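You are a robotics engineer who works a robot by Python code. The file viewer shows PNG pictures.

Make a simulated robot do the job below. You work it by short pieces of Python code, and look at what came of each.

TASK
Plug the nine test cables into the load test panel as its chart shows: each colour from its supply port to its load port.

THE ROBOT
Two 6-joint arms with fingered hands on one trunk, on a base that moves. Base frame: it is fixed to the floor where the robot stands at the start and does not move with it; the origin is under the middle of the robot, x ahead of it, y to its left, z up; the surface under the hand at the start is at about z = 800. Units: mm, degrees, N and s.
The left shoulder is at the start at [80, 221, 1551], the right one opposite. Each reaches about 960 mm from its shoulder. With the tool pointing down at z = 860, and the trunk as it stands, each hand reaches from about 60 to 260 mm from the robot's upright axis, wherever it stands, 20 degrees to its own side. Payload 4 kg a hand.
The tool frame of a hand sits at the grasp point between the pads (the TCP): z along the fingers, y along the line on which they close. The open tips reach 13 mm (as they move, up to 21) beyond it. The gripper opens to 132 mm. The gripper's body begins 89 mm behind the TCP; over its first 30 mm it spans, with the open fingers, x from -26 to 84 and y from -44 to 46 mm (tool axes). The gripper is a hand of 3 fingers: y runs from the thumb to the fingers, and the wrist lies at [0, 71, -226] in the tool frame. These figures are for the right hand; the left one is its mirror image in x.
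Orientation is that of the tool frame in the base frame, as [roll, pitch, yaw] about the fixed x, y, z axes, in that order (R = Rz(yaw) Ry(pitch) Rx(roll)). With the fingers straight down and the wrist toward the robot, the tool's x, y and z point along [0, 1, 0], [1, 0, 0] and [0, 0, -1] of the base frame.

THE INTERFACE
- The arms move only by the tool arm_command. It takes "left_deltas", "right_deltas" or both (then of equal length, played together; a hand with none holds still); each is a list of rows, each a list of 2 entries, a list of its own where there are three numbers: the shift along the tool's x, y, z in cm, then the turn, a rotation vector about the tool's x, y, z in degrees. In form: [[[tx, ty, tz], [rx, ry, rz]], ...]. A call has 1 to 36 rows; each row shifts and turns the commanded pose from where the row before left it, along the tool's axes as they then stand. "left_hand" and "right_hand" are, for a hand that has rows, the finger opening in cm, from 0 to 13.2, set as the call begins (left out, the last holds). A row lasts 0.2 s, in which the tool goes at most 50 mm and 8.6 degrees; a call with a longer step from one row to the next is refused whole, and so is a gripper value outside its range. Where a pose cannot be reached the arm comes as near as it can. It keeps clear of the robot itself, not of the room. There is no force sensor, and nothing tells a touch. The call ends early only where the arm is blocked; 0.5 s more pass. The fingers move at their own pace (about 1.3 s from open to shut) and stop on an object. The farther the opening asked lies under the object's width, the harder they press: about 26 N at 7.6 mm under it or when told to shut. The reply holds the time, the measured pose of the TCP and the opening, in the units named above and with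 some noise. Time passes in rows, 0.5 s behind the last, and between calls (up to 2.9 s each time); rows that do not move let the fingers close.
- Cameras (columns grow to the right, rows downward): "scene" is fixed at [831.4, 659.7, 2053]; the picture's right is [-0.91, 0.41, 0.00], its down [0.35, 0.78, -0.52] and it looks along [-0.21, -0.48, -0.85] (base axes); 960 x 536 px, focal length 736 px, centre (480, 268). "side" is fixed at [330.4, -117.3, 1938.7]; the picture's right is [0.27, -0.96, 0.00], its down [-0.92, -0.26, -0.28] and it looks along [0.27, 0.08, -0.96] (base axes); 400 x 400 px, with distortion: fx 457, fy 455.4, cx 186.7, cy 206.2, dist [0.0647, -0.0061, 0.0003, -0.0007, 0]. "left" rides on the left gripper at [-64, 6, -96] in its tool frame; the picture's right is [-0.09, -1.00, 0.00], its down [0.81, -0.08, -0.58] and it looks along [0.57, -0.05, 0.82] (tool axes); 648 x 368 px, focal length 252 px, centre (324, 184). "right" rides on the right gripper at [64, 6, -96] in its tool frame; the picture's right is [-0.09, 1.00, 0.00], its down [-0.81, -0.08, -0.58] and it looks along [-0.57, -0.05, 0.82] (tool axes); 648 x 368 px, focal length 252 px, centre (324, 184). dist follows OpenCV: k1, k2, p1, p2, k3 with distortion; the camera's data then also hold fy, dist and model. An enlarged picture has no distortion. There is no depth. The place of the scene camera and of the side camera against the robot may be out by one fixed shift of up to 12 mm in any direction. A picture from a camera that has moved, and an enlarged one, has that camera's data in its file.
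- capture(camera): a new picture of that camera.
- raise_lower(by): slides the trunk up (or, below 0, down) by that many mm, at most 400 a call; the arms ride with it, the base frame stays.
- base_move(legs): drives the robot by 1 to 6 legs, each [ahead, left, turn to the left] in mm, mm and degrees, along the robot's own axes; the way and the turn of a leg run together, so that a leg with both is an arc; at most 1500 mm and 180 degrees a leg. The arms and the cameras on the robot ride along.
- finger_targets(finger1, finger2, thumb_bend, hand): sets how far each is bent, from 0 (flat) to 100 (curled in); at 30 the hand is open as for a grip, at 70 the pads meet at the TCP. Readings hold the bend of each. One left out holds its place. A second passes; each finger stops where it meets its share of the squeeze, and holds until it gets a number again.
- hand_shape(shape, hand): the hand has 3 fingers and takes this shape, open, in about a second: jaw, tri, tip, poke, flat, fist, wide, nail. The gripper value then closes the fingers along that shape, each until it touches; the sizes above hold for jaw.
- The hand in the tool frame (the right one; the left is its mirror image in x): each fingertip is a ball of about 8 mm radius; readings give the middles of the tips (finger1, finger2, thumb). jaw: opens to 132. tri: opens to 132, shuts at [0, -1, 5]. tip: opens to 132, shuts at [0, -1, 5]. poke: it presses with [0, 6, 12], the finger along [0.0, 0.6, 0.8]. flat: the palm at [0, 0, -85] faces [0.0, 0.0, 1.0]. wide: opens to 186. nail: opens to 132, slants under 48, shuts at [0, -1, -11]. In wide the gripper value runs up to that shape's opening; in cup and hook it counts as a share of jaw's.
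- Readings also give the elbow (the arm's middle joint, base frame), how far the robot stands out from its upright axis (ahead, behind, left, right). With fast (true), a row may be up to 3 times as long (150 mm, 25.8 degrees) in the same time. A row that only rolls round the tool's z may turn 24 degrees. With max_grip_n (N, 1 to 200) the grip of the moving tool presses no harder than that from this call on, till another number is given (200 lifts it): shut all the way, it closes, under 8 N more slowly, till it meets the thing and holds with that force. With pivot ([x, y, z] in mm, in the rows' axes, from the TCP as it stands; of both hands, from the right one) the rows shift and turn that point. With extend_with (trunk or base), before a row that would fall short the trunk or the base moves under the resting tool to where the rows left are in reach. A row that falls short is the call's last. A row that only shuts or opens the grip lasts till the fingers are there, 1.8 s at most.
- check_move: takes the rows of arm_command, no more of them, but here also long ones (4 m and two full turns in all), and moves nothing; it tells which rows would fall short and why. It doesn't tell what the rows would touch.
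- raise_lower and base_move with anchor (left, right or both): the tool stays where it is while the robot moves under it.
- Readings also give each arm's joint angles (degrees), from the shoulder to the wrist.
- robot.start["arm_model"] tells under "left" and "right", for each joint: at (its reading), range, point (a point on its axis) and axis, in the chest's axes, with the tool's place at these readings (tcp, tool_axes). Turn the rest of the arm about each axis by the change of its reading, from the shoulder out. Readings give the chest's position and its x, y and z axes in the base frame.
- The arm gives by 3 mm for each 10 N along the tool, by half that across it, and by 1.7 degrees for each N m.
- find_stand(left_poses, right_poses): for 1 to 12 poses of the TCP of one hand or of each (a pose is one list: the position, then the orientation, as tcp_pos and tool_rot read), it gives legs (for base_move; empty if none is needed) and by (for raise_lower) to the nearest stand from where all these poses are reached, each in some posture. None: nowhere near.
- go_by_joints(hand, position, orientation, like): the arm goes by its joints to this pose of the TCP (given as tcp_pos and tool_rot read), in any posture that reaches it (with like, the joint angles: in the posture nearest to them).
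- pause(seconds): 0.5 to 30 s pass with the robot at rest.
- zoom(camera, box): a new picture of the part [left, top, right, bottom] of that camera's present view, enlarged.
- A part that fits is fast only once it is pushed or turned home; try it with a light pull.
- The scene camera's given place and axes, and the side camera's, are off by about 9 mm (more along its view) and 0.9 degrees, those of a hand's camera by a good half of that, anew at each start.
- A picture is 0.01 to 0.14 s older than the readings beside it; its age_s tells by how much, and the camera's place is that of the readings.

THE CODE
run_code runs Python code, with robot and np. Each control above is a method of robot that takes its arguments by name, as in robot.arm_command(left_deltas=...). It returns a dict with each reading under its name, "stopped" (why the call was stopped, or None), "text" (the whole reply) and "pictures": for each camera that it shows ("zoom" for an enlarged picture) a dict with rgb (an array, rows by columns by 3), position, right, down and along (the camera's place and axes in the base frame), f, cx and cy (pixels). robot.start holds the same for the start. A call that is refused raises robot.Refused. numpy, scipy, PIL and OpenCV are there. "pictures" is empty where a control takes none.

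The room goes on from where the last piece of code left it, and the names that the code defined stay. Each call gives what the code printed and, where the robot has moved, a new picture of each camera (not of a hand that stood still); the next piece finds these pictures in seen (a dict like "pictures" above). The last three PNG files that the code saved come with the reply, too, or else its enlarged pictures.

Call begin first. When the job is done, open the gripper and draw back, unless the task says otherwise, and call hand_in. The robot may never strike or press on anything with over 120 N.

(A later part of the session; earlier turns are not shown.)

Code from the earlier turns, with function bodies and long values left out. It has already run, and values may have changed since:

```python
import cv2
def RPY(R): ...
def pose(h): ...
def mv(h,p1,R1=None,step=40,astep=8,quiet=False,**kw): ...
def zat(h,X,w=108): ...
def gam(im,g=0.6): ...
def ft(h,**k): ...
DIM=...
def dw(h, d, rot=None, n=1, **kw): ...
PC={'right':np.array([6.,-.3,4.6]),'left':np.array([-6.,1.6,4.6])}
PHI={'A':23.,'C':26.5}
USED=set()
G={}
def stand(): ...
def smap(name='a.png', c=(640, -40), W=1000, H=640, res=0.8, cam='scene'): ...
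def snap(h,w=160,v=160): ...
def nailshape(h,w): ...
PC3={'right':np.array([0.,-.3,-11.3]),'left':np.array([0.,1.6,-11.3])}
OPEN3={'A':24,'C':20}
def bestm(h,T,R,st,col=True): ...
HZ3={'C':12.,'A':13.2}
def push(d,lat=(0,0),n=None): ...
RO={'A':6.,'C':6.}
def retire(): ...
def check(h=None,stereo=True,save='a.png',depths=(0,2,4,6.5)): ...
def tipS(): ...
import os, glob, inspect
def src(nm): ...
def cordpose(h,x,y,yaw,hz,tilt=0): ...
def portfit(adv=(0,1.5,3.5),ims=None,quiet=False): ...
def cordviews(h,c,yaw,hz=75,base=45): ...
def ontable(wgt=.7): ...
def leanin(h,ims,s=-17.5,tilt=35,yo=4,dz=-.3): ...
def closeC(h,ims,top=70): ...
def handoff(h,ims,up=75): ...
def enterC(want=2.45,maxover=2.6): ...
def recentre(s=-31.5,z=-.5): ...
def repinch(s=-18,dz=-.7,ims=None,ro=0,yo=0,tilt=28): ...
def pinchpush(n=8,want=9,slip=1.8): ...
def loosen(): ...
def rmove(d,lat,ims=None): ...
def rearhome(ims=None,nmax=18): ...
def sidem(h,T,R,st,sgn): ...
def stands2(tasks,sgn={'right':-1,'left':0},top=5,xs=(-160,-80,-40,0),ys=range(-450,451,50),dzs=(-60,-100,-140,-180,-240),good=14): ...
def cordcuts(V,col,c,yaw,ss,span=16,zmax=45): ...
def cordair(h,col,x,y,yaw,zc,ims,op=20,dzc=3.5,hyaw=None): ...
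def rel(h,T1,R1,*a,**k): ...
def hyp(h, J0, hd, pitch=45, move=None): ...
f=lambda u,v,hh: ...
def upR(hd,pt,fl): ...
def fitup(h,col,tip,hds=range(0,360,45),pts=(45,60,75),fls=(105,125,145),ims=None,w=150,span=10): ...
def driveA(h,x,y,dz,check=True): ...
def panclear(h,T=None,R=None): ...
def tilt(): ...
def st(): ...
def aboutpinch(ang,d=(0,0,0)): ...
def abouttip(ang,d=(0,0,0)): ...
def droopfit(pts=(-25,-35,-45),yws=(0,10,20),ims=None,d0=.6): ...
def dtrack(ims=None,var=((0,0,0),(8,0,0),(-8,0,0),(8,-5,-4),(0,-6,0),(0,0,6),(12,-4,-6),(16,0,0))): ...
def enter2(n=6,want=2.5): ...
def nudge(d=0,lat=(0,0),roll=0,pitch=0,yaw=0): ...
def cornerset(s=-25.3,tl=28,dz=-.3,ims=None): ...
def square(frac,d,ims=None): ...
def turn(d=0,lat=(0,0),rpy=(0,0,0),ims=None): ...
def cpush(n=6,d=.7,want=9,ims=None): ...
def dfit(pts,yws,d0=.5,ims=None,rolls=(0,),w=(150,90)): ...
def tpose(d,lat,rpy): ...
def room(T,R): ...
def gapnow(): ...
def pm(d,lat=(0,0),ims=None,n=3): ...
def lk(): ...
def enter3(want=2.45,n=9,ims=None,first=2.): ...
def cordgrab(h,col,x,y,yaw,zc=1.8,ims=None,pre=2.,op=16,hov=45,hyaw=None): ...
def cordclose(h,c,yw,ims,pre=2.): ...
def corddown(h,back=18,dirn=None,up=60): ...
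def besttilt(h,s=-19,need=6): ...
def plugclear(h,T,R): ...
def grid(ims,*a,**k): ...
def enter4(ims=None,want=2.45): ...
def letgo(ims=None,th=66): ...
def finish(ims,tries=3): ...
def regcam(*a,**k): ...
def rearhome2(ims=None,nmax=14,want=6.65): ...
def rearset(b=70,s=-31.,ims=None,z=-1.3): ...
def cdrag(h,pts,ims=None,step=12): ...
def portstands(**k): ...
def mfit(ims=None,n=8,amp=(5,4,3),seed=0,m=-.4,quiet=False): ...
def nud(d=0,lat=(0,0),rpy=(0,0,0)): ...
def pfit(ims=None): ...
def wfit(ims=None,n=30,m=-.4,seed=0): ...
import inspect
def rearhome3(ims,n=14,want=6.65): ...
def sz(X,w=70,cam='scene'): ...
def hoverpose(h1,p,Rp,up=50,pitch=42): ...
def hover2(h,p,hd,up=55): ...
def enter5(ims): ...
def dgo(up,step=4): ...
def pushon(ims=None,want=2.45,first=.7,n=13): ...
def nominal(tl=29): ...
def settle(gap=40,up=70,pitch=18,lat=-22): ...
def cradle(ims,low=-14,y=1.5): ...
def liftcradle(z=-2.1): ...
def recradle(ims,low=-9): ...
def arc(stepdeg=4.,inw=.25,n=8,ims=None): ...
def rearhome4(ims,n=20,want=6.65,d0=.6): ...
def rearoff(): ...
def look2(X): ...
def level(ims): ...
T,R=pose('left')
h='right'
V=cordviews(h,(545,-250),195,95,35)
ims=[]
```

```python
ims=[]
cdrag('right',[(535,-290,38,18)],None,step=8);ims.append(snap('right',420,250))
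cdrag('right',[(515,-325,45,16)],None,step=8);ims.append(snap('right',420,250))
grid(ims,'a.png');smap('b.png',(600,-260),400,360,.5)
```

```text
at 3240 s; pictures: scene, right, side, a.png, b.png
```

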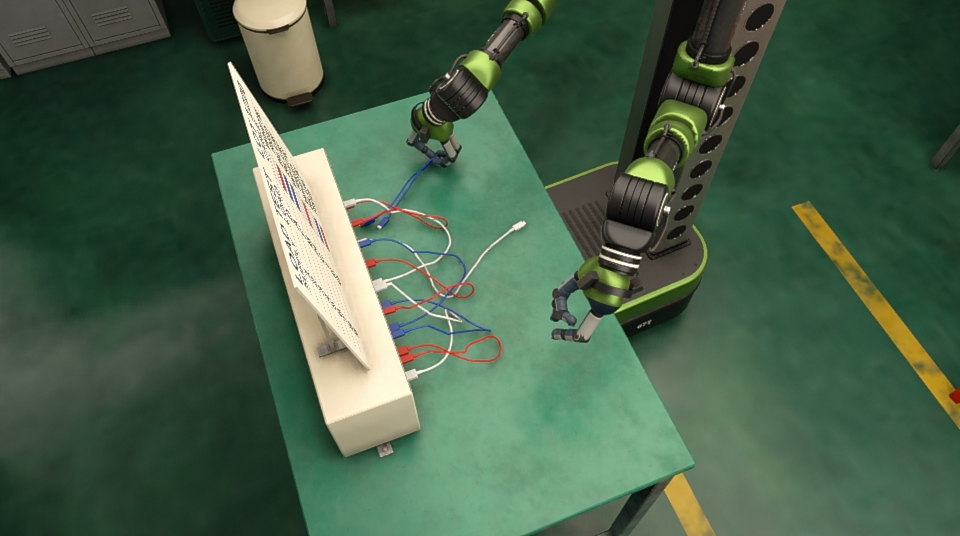

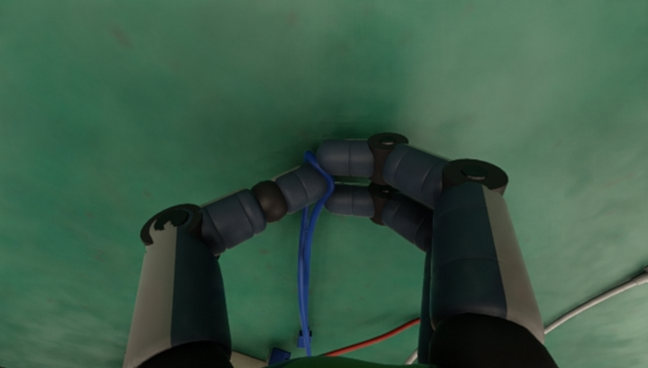

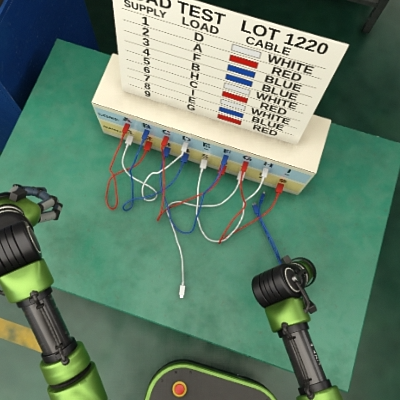

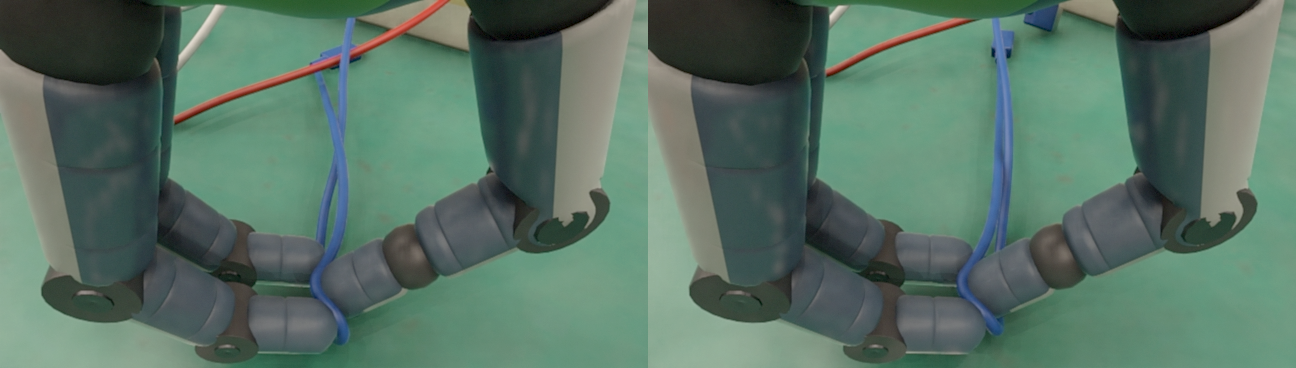

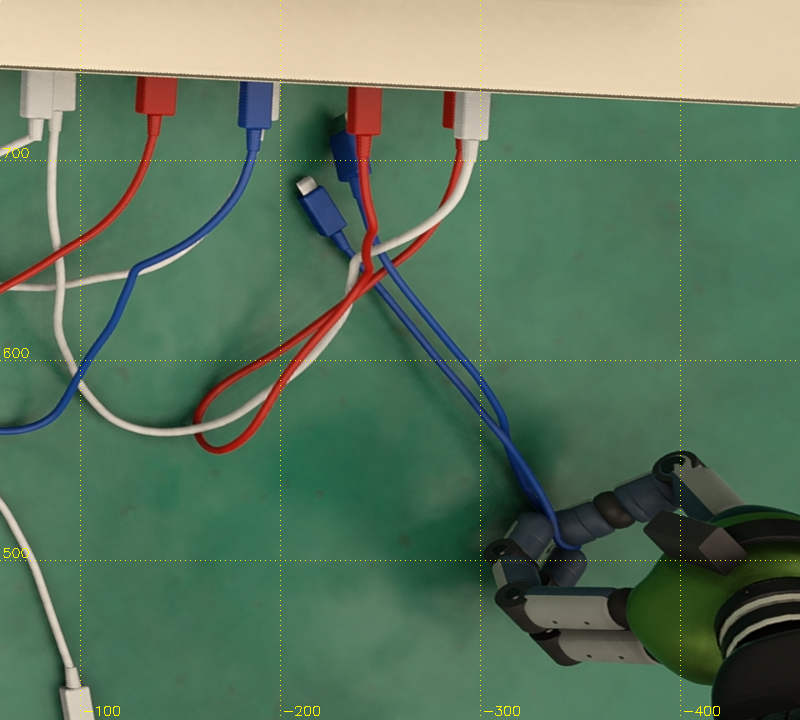

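```python
ims=[cv2.resize(sz([715,-215,825],22,'side'),(648,368)),cv2.resize(sz([705,-215,825],30),(648,368)),gam(zat('right',np.array([700,-215,825.]),130)['rgb'])[::-1,::-1],gam(zat('left',np.array([720,-210,835.]),80)['rgb'])[::-1,::-1]]
grid(ims,'a.png')
```

```text
at 3240 s; pictures: a.png
```

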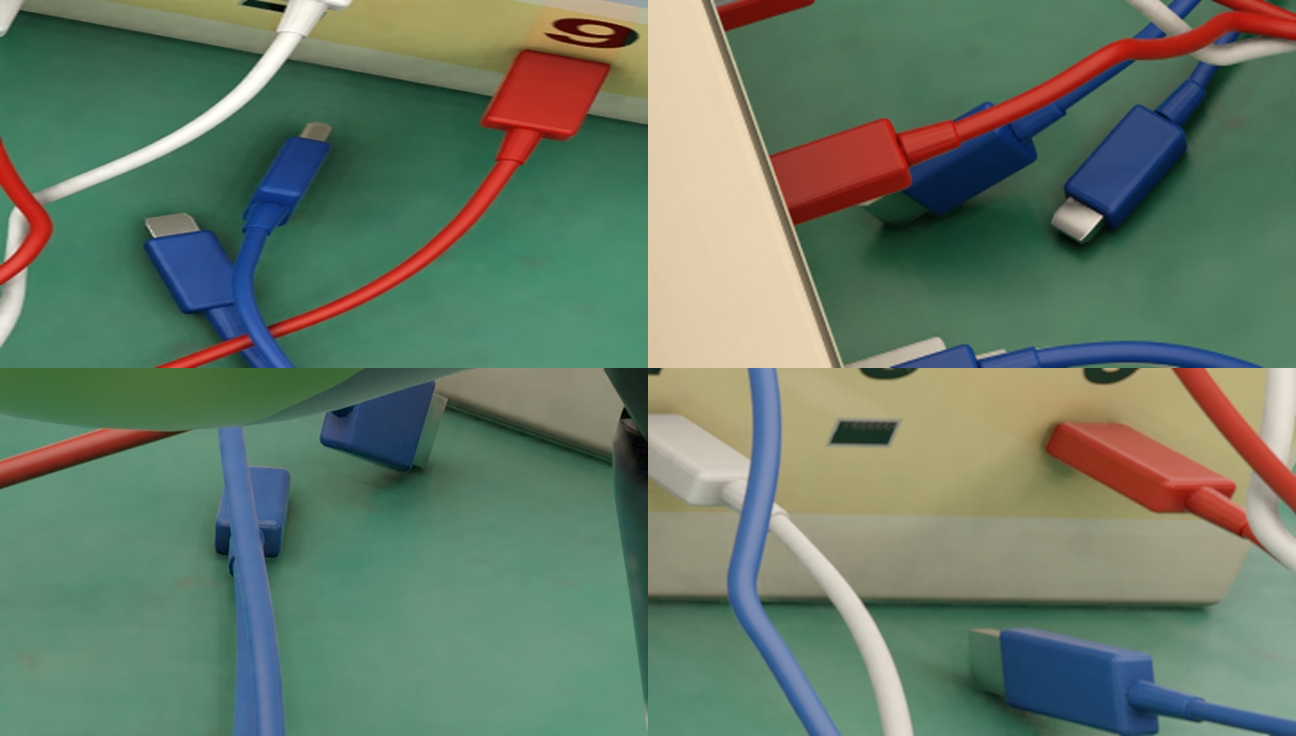

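```python
USED.discard('8')
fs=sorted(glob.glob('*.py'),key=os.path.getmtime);print(len(fs),fs[-3:])
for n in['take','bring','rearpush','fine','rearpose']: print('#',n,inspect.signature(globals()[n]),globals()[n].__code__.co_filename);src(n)
```

```text
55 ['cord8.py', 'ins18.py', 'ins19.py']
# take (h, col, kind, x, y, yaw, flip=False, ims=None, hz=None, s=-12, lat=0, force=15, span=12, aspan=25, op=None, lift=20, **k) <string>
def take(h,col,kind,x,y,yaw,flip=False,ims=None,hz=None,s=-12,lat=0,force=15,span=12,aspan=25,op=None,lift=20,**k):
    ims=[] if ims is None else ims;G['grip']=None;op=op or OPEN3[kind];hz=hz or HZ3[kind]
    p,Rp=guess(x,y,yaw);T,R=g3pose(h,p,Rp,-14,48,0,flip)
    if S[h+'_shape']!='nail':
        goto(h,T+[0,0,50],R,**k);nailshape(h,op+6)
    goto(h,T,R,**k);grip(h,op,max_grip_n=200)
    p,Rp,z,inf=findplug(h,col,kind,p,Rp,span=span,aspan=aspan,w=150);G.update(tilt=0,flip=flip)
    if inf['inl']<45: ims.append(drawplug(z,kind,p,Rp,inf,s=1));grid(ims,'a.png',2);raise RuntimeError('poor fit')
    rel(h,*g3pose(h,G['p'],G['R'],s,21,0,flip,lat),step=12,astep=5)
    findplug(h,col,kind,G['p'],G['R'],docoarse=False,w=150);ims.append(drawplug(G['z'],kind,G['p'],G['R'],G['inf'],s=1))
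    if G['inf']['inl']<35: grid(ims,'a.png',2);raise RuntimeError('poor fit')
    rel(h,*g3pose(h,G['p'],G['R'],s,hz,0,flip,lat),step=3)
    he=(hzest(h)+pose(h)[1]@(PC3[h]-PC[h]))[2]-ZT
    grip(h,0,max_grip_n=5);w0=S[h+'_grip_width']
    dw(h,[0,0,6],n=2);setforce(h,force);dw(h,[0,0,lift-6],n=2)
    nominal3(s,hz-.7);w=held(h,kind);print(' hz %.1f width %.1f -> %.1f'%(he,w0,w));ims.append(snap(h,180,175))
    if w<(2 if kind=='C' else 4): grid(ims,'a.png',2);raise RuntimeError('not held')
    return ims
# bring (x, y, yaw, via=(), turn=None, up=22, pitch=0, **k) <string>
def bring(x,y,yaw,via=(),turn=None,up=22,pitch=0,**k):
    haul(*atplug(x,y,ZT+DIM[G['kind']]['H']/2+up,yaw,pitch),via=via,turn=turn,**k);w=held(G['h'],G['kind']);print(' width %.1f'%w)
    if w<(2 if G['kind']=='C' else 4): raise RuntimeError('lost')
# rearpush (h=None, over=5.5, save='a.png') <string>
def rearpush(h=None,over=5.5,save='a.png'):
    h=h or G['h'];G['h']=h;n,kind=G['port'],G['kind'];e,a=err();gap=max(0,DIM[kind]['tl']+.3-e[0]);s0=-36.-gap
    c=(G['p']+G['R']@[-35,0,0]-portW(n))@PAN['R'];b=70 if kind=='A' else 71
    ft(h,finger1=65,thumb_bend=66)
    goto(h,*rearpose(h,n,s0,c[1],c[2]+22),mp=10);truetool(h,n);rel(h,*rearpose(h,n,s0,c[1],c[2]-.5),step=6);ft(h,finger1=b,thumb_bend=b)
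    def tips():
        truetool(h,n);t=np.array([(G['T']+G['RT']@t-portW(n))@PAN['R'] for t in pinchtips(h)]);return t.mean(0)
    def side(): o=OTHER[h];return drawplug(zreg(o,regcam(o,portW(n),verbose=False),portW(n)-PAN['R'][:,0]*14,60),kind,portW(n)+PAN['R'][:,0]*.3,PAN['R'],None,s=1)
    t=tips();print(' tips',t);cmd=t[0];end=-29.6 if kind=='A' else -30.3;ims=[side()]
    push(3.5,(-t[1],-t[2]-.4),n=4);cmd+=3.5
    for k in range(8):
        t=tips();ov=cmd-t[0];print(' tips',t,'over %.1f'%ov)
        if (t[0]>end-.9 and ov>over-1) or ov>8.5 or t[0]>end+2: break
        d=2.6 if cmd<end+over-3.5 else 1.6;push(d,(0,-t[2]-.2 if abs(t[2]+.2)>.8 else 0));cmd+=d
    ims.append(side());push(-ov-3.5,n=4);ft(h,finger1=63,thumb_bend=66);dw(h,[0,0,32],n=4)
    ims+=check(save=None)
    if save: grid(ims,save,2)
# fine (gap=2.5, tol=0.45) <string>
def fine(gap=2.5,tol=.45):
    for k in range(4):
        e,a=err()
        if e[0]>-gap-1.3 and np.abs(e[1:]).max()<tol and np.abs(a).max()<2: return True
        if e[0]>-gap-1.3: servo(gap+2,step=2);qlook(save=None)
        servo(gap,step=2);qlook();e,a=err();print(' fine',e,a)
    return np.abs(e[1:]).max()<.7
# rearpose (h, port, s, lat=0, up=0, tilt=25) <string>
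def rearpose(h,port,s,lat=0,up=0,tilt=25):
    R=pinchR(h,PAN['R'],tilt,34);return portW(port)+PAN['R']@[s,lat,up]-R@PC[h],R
at 3240 s; pictures: none, as the robot has not moved
```

```python
import glob
import re
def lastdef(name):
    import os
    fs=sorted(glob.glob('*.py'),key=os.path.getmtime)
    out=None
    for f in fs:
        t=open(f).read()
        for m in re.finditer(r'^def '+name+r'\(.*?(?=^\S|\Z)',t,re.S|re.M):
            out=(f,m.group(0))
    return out
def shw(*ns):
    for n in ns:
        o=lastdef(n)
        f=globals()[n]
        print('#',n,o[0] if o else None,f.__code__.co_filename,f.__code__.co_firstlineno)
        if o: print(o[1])
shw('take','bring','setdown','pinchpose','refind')
```

```text
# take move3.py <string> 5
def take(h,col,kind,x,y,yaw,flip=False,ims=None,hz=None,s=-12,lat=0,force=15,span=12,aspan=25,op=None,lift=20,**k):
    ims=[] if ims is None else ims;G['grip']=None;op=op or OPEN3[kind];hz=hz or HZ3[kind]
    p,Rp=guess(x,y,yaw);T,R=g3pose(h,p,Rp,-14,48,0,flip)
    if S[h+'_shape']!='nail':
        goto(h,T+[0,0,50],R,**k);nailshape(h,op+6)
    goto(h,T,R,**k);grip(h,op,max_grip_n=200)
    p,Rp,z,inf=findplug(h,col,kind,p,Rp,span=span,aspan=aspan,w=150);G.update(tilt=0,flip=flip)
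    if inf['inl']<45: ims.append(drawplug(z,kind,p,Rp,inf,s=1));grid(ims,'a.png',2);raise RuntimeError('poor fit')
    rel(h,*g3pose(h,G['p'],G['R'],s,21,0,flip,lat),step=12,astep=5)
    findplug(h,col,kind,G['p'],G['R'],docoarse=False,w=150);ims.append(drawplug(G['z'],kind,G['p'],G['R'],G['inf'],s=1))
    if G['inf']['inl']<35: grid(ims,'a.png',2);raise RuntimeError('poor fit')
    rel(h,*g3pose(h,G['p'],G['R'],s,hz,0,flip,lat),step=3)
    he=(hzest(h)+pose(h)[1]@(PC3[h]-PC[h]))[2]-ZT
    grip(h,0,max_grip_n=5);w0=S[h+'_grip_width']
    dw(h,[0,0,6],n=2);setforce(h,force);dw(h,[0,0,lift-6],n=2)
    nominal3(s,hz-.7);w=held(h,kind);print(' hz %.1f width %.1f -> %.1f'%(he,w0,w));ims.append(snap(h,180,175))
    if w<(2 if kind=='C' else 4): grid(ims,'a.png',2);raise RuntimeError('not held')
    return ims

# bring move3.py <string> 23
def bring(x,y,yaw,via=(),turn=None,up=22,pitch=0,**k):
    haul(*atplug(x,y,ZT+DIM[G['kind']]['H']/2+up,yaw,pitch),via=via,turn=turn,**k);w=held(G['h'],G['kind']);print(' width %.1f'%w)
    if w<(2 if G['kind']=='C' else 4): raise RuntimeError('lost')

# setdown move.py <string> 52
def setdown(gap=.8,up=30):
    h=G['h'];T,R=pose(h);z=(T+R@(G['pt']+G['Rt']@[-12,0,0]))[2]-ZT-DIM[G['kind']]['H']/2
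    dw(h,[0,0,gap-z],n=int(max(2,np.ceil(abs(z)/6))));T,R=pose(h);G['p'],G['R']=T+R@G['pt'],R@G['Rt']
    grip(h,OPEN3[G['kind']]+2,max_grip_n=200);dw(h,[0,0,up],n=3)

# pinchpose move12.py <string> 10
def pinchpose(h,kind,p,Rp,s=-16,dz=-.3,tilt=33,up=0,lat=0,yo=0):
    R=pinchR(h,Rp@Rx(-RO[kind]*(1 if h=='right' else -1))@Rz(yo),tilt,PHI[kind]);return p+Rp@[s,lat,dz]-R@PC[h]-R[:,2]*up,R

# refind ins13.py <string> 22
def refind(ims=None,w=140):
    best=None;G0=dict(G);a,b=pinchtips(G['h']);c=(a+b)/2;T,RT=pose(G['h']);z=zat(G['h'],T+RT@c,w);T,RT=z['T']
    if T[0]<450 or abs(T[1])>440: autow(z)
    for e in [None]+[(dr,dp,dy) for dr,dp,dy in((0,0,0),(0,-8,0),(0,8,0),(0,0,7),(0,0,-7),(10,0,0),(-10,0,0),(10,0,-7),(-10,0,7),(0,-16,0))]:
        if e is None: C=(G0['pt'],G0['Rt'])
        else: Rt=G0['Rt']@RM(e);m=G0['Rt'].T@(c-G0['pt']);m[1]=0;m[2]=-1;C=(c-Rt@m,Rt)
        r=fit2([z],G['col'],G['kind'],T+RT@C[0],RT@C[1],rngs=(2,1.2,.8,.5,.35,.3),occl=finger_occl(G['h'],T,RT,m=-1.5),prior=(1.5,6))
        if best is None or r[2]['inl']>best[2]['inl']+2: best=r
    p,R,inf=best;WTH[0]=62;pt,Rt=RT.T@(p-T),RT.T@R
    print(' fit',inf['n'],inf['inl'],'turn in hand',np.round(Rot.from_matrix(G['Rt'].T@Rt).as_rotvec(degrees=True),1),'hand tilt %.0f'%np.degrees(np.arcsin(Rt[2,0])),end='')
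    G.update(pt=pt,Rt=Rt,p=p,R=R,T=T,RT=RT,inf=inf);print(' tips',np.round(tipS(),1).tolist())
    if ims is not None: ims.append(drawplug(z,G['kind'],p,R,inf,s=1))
at 3240 s; pictures: none, as the robot has not moved
```

```python
import os
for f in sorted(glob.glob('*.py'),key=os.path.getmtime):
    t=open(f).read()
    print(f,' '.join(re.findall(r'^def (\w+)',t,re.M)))
print(DIM,RO,PHI,PC,PC3,OPEN3,HZ3)
a=smap('a.png',c=(600,-250),W=900,H=700,res=0.5)
```

```text
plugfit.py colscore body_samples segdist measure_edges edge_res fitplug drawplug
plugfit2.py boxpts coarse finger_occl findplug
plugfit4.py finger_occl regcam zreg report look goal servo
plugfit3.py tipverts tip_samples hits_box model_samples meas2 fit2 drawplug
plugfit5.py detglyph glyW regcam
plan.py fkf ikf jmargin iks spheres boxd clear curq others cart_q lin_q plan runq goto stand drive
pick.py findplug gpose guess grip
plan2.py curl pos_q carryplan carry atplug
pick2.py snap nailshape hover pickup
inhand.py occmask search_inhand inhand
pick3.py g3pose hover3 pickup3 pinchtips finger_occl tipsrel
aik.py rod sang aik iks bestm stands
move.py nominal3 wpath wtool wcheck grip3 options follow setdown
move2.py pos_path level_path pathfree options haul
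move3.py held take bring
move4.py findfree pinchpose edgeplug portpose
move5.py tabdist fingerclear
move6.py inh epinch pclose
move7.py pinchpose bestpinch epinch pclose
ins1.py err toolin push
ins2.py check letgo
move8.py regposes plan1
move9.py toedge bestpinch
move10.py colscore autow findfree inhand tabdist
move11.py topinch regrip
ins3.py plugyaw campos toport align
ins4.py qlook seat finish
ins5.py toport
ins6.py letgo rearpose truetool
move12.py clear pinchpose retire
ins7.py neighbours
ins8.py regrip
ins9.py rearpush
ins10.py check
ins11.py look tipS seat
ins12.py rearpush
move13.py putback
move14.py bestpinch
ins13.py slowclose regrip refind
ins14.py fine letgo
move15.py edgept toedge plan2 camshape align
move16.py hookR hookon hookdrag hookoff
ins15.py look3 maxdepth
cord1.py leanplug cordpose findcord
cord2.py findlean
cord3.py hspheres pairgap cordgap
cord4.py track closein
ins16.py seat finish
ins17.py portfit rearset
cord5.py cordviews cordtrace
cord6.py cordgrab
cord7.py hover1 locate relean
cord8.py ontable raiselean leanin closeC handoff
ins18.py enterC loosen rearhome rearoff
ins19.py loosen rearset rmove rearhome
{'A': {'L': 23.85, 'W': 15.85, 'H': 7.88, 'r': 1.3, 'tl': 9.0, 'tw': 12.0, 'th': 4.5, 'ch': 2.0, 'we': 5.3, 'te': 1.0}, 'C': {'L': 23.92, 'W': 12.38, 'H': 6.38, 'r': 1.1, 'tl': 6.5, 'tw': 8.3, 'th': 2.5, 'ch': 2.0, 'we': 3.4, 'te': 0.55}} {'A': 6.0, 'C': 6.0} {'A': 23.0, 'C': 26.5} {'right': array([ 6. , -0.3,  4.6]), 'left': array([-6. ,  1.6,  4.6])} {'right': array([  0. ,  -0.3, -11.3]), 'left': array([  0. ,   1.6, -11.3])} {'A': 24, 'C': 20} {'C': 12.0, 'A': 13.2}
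at 3240 s; pictures: a.png
```

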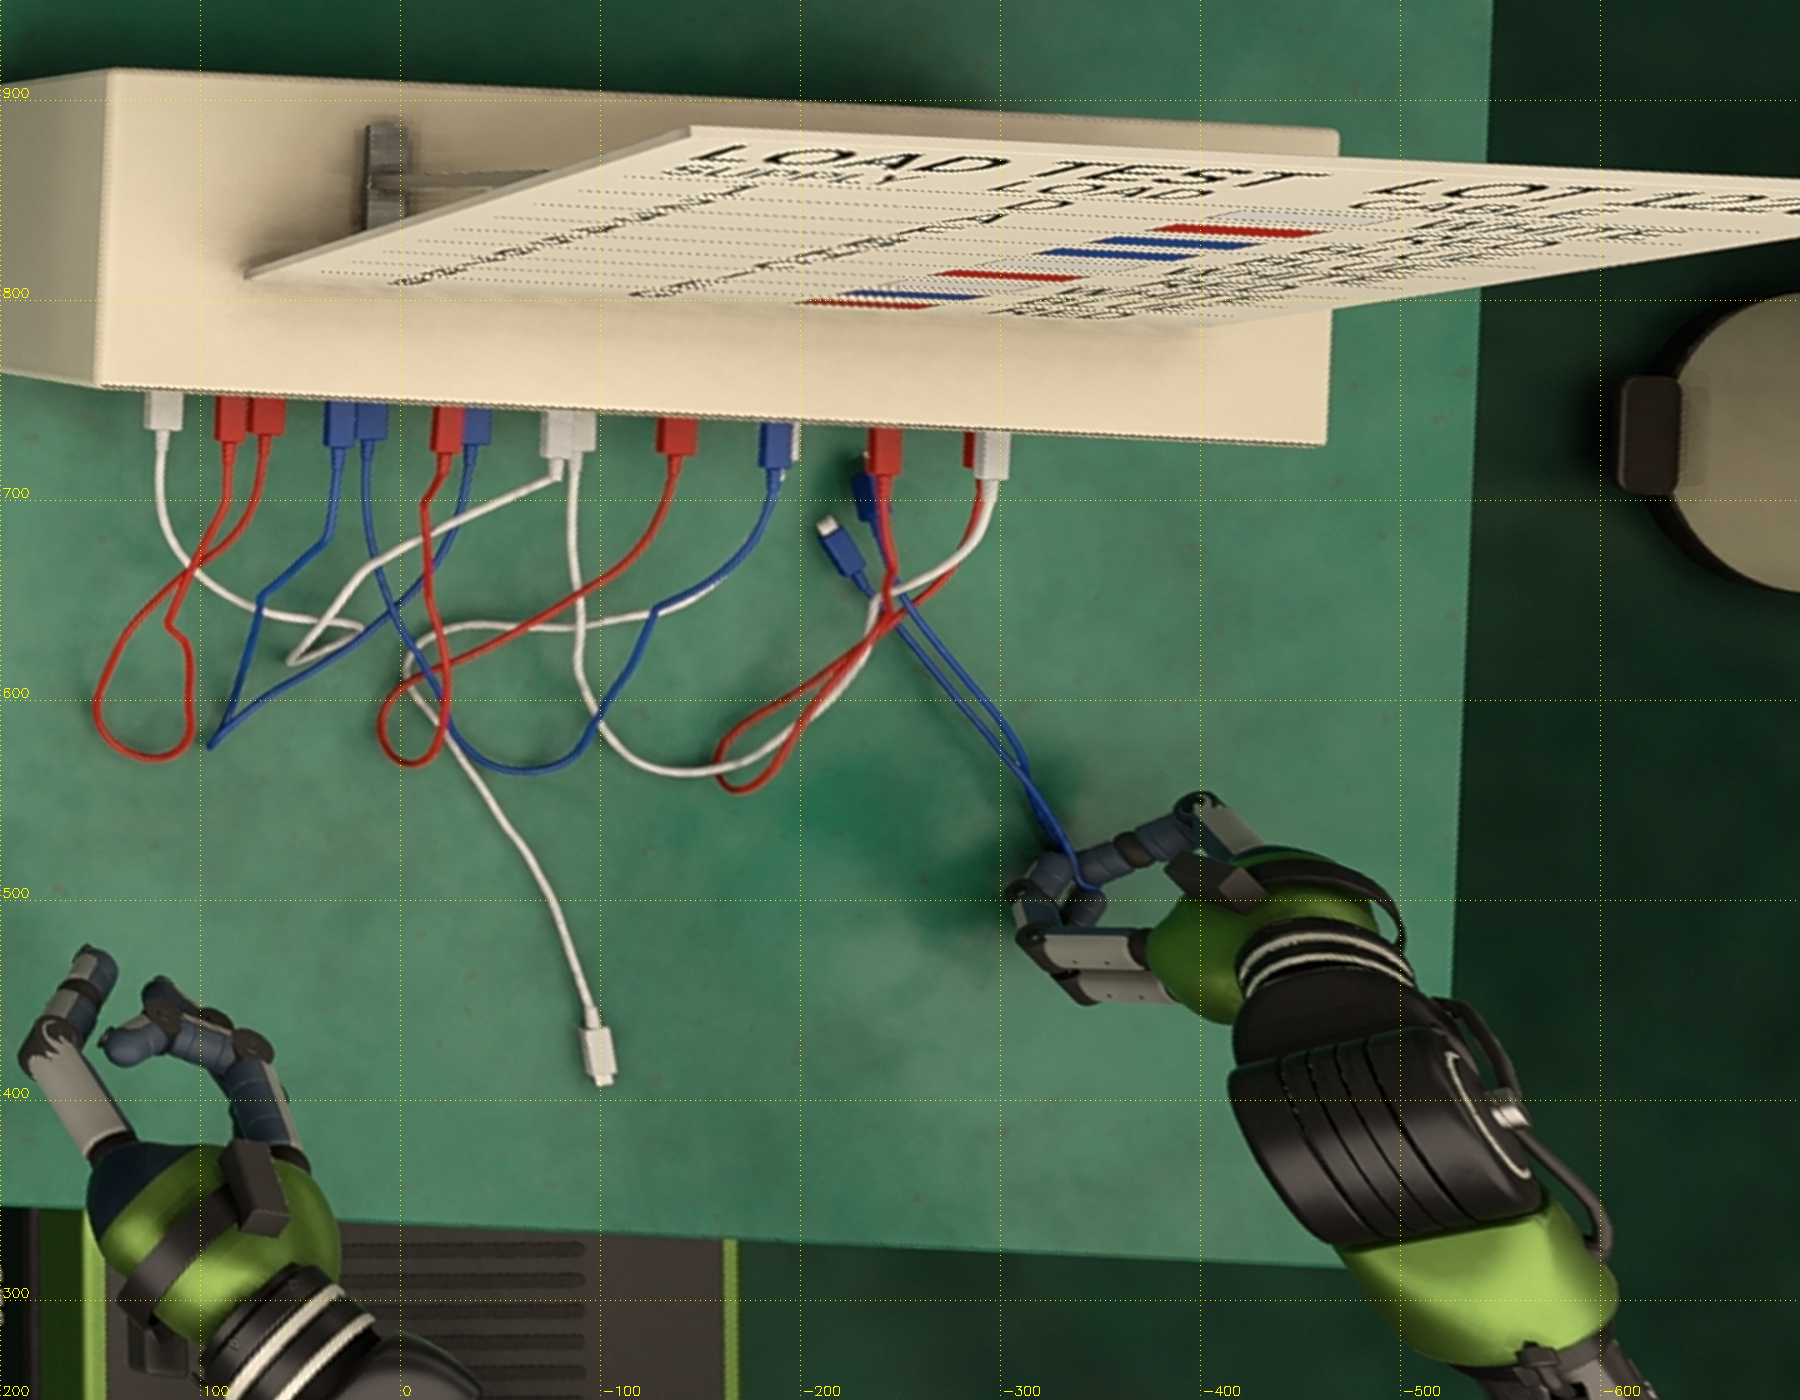

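```python
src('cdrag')
T,R=pose('right');print(np.round(T,1),np.round(RPY(R),1))
ims=[sz([660,-225,815],110,'scene'),sz([660,-225,815],110,'side')]
d=np.array([-145,-95,0.]);d/=np.linalg.norm(d)
dw('right',d*30+[0,0,6],n=5)
ims+=[sz([660,-225,815],110,'scene'),sz([660,-225,815],110,'side')]
grid(ims,'a.png',2)
```

```text
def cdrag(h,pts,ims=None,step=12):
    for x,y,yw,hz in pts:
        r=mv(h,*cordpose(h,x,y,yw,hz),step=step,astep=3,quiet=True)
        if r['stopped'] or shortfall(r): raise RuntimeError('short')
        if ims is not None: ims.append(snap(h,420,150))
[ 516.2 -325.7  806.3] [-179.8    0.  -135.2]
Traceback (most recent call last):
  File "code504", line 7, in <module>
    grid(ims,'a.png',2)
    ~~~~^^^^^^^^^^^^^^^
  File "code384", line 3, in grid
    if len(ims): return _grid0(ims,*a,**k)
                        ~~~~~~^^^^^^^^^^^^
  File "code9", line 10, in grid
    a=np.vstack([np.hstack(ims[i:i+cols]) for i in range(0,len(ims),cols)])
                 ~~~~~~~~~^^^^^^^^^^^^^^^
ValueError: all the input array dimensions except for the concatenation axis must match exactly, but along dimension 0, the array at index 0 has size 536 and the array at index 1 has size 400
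at 3242 s; pictures: scene, right, side, 15974_zoom.png, 15977_zoom.png, 15979_zoom.png
```

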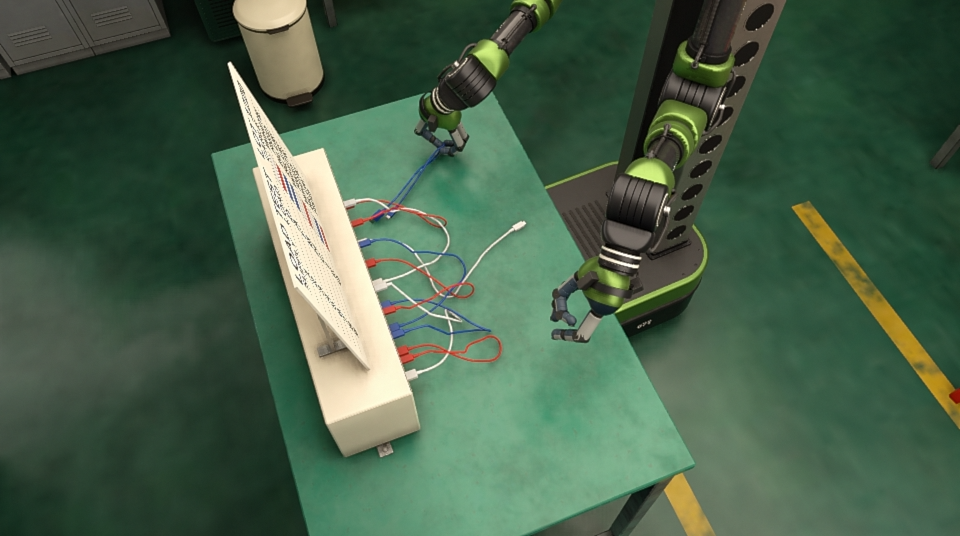

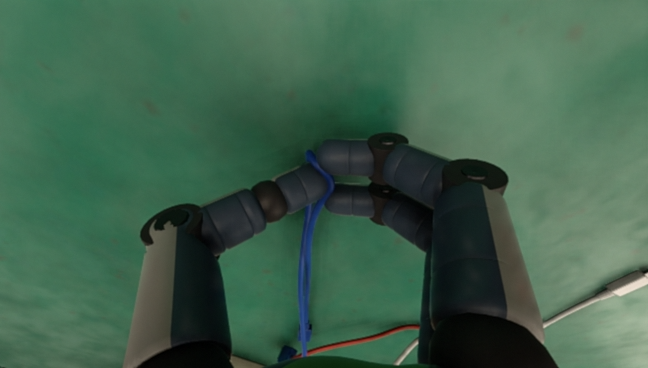

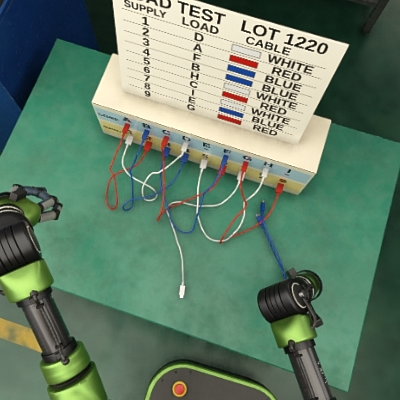

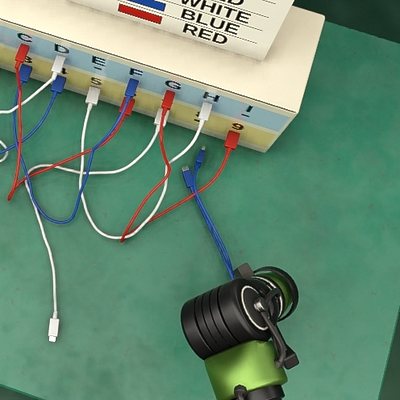

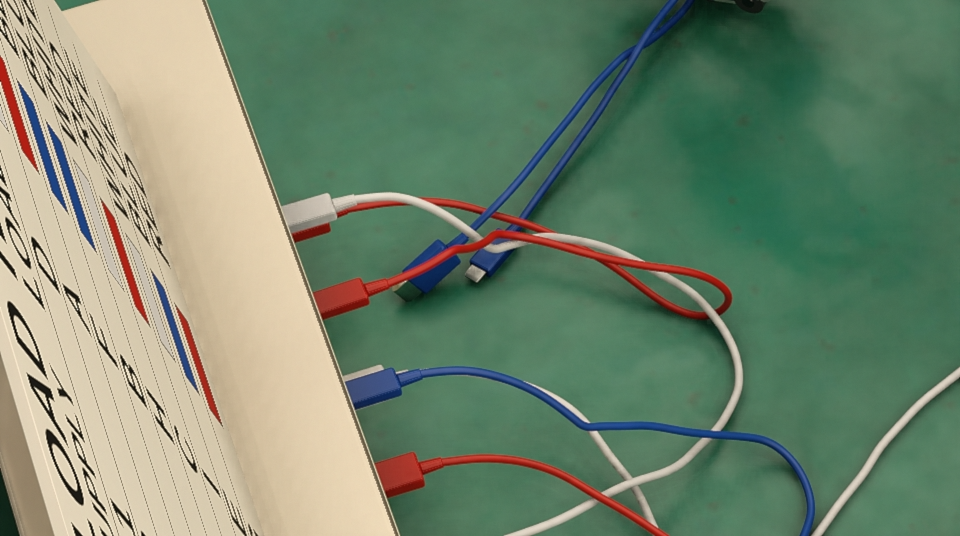

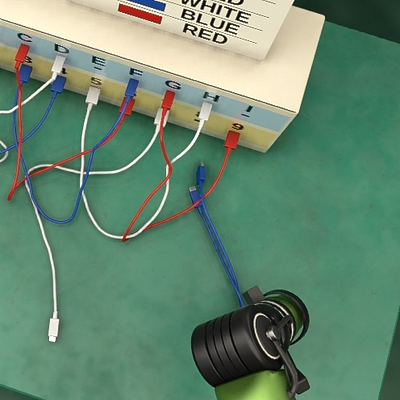

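```python
ims=[]
for k in range(2):
    dw('right',d*20+[0,0,5],n=4)
    ims+=[sz([650,-235,815],80,'scene')]
grid(ims,'a.png',2)
```

```text
at 3244 s; pictures: scene, right, side, a.png
```

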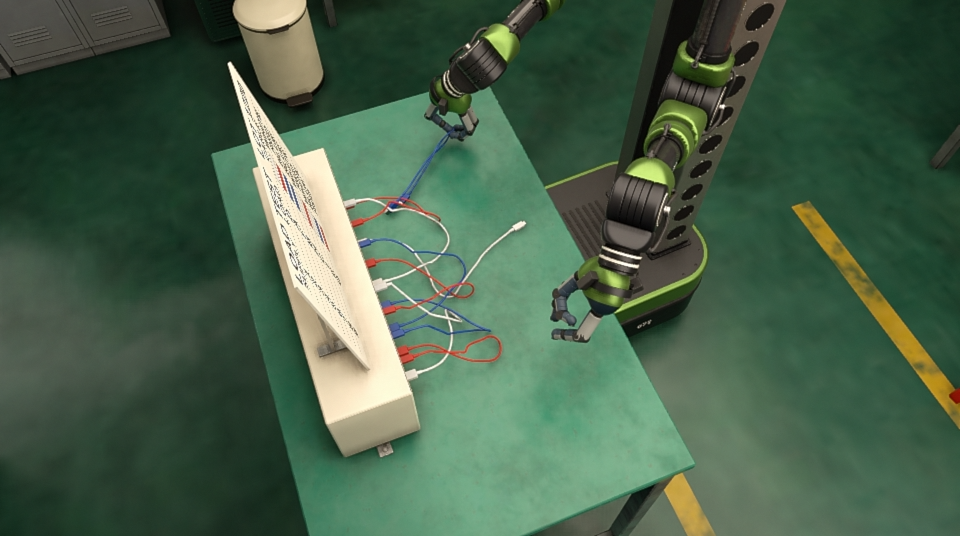

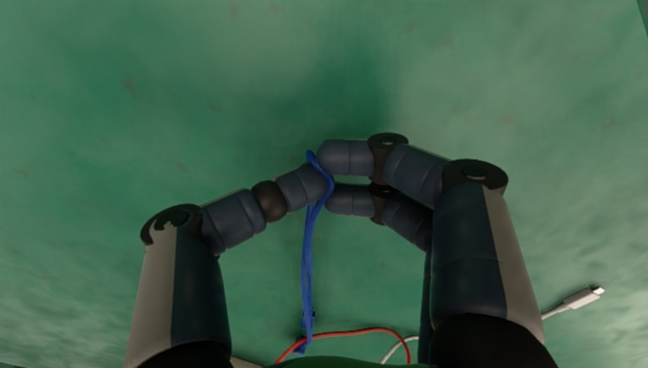

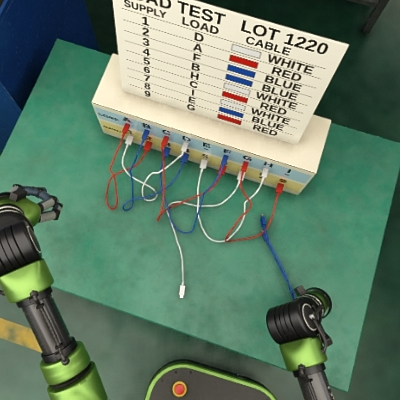

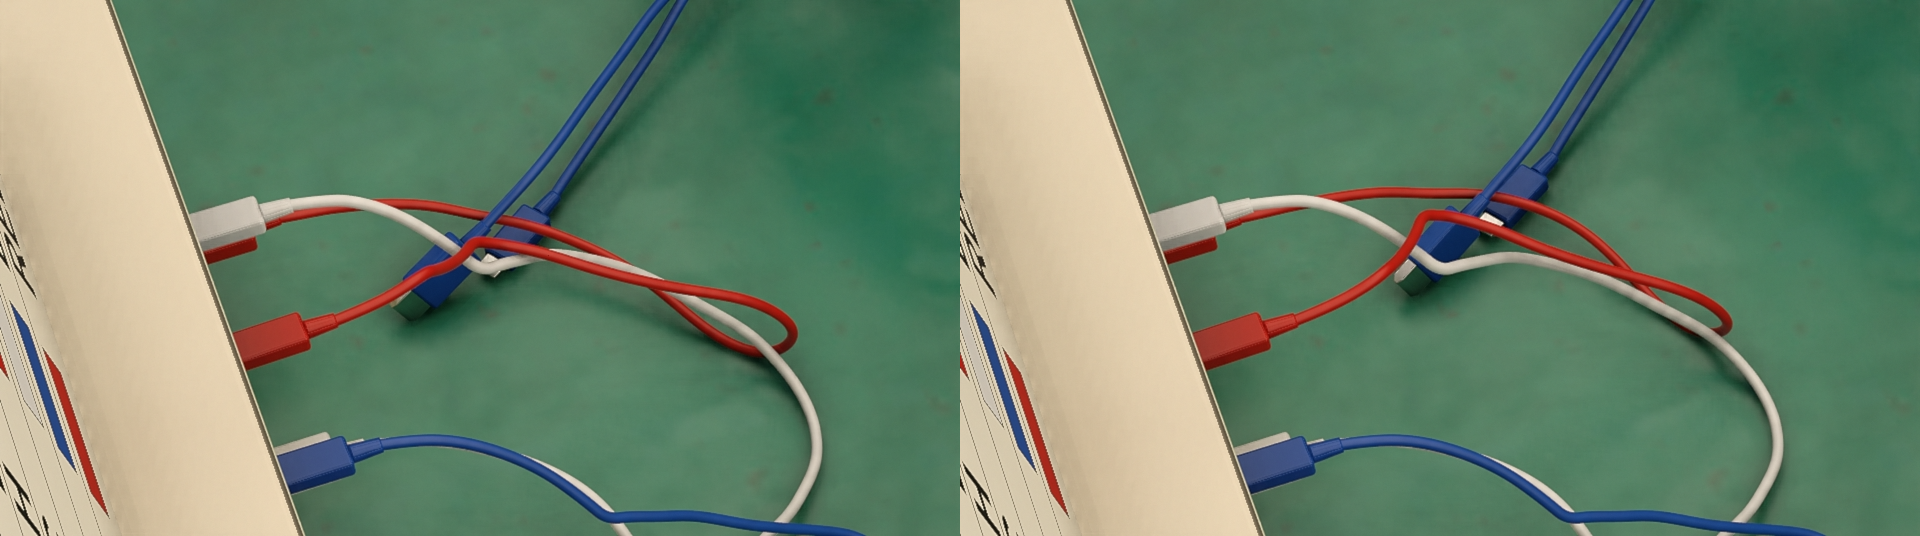

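```python
ims=[]
dw('right',d*6+[0,0,30],n=5)
ims+=[sz([650,-235,815],80,'scene')]
dw('right',d*8+[0,0,30],n=5)
ims+=[sz([650,-235,815],80,'scene')]
grid(ims,'a.png',2)
```

```text
at 3247 s; pictures: scene, right, side, a.png
```

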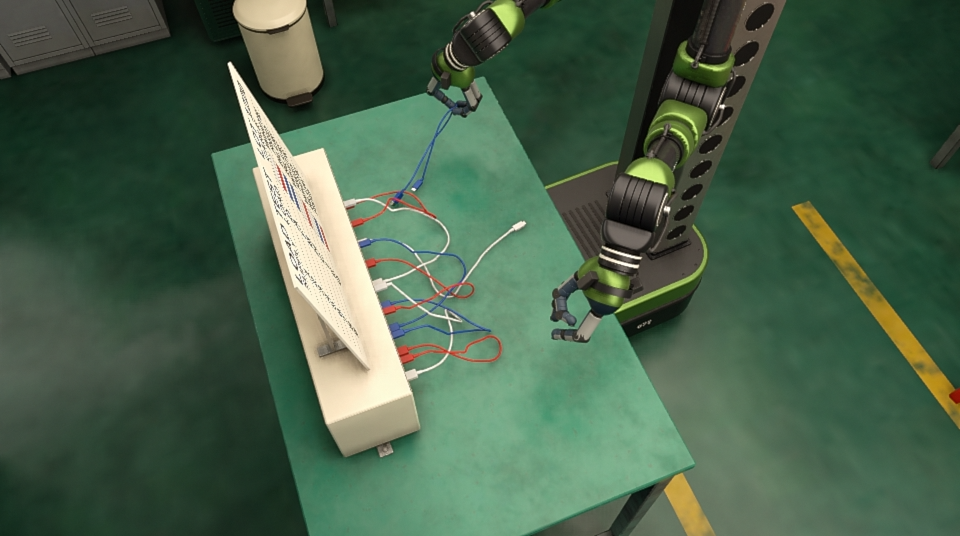

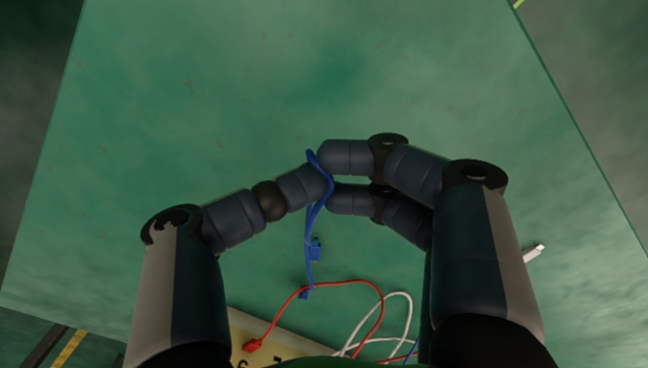

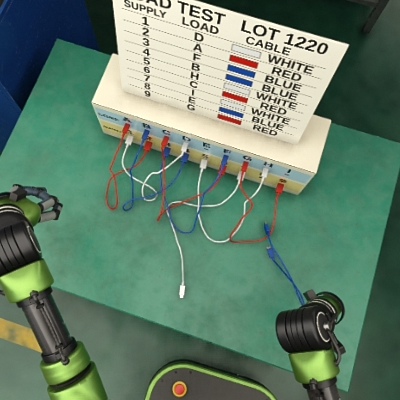

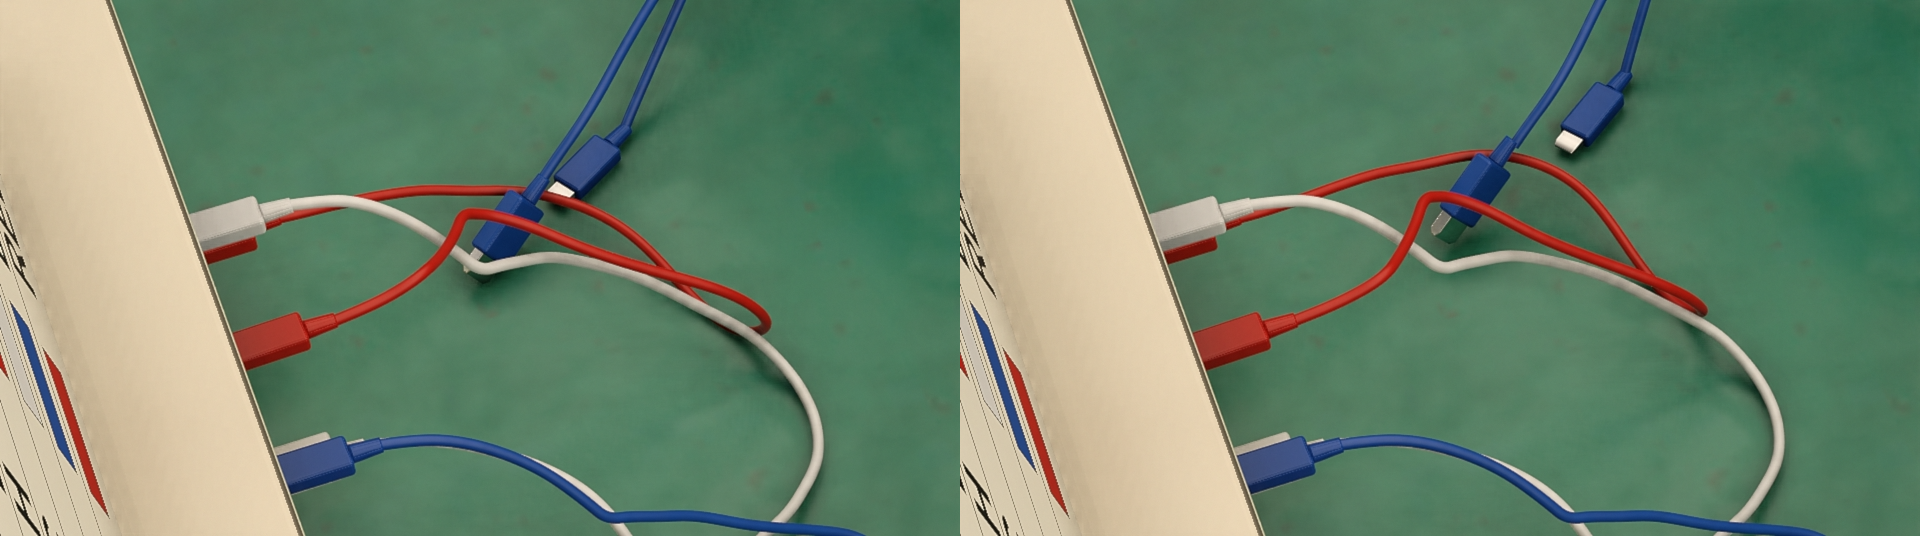

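```python
T,R=pose('right');print(np.round(T,1))
ims=[]
dw('right',-d*22+[0,0,45],n=6)
ims+=[sz([640,-245,815],80,'scene')]
dw('right',-d*18+[0,0,35],n=6)
ims+=[sz([640,-245,815],80,'scene')]
grid(ims,'a.png',2);print(np.round(pose('right')[0],1))
```

```text
[ 444.8 -373.   883.6]
[ 477.9 -349.4  962.5]
at 3251 s; pictures: scene, right, side, a.png
```

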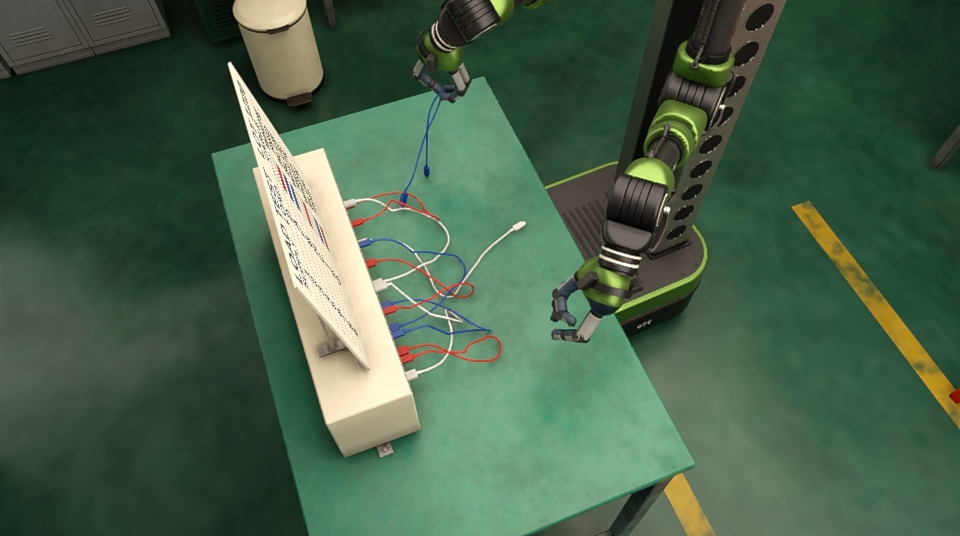

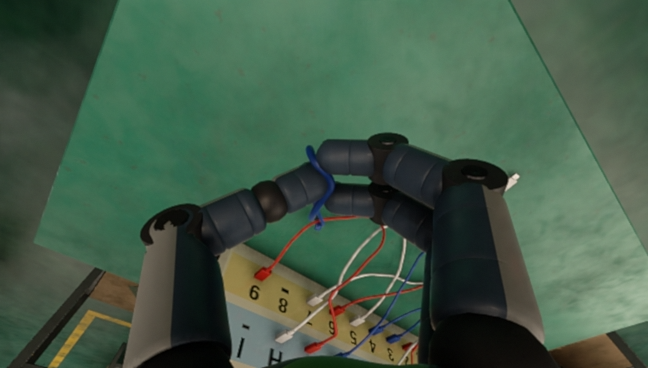

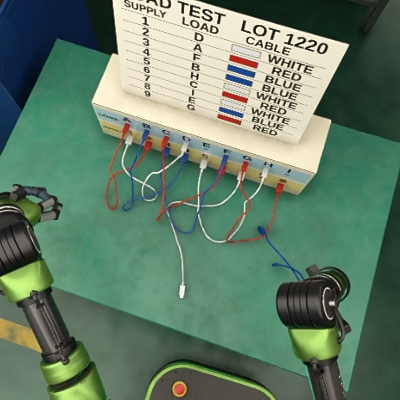

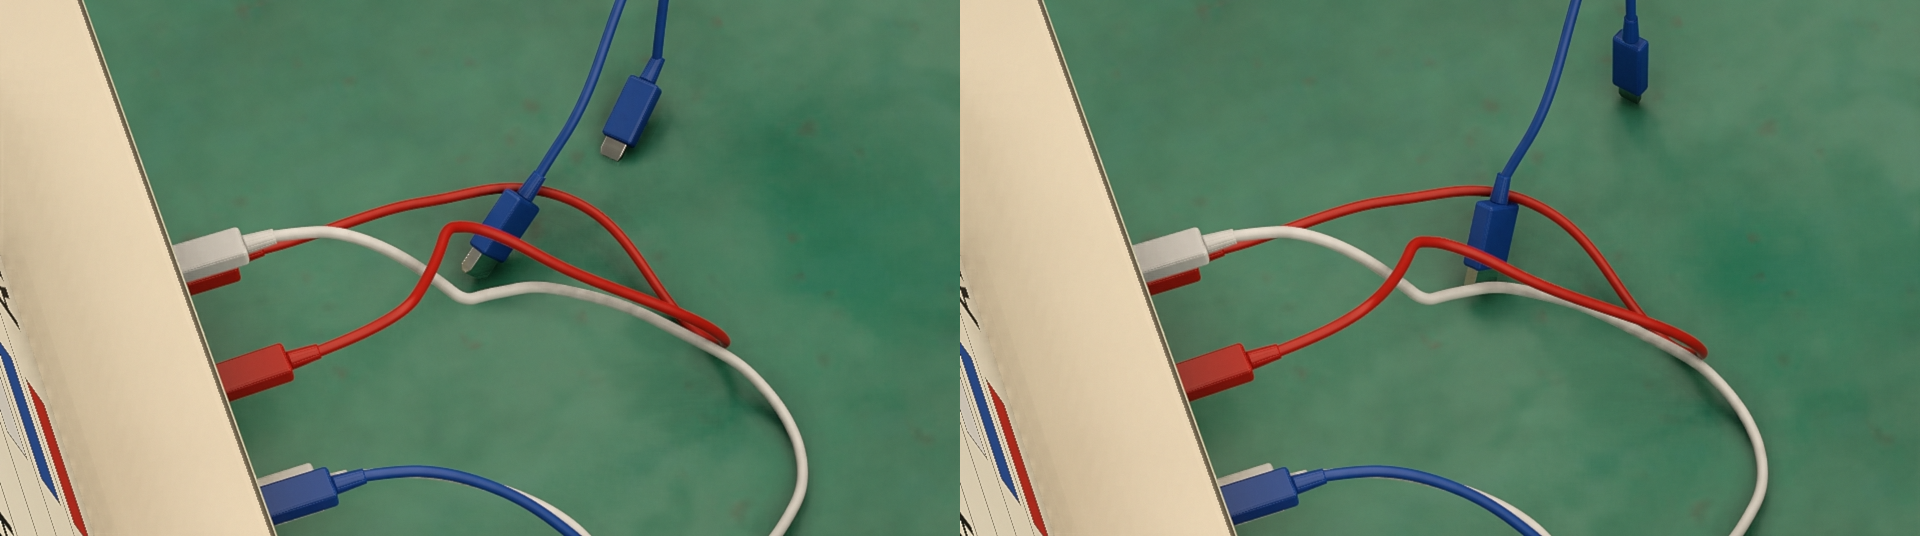

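```python
ims=[]
dw('right',-d*30+[0,0,38],n=6)
ims+=[sz([620,-255,825],90,'scene')]
dw('right',-d*12+[0,0,30],n=6)
ims+=[sz([620,-255,825],90,'scene')]
grid(ims,'a.png',2);print(np.round(pose('right')[0],1))
```

```text
[ 513.9 -327.7 1029.7]
at 3254 s; pictures: scene, right, side, a.png
```

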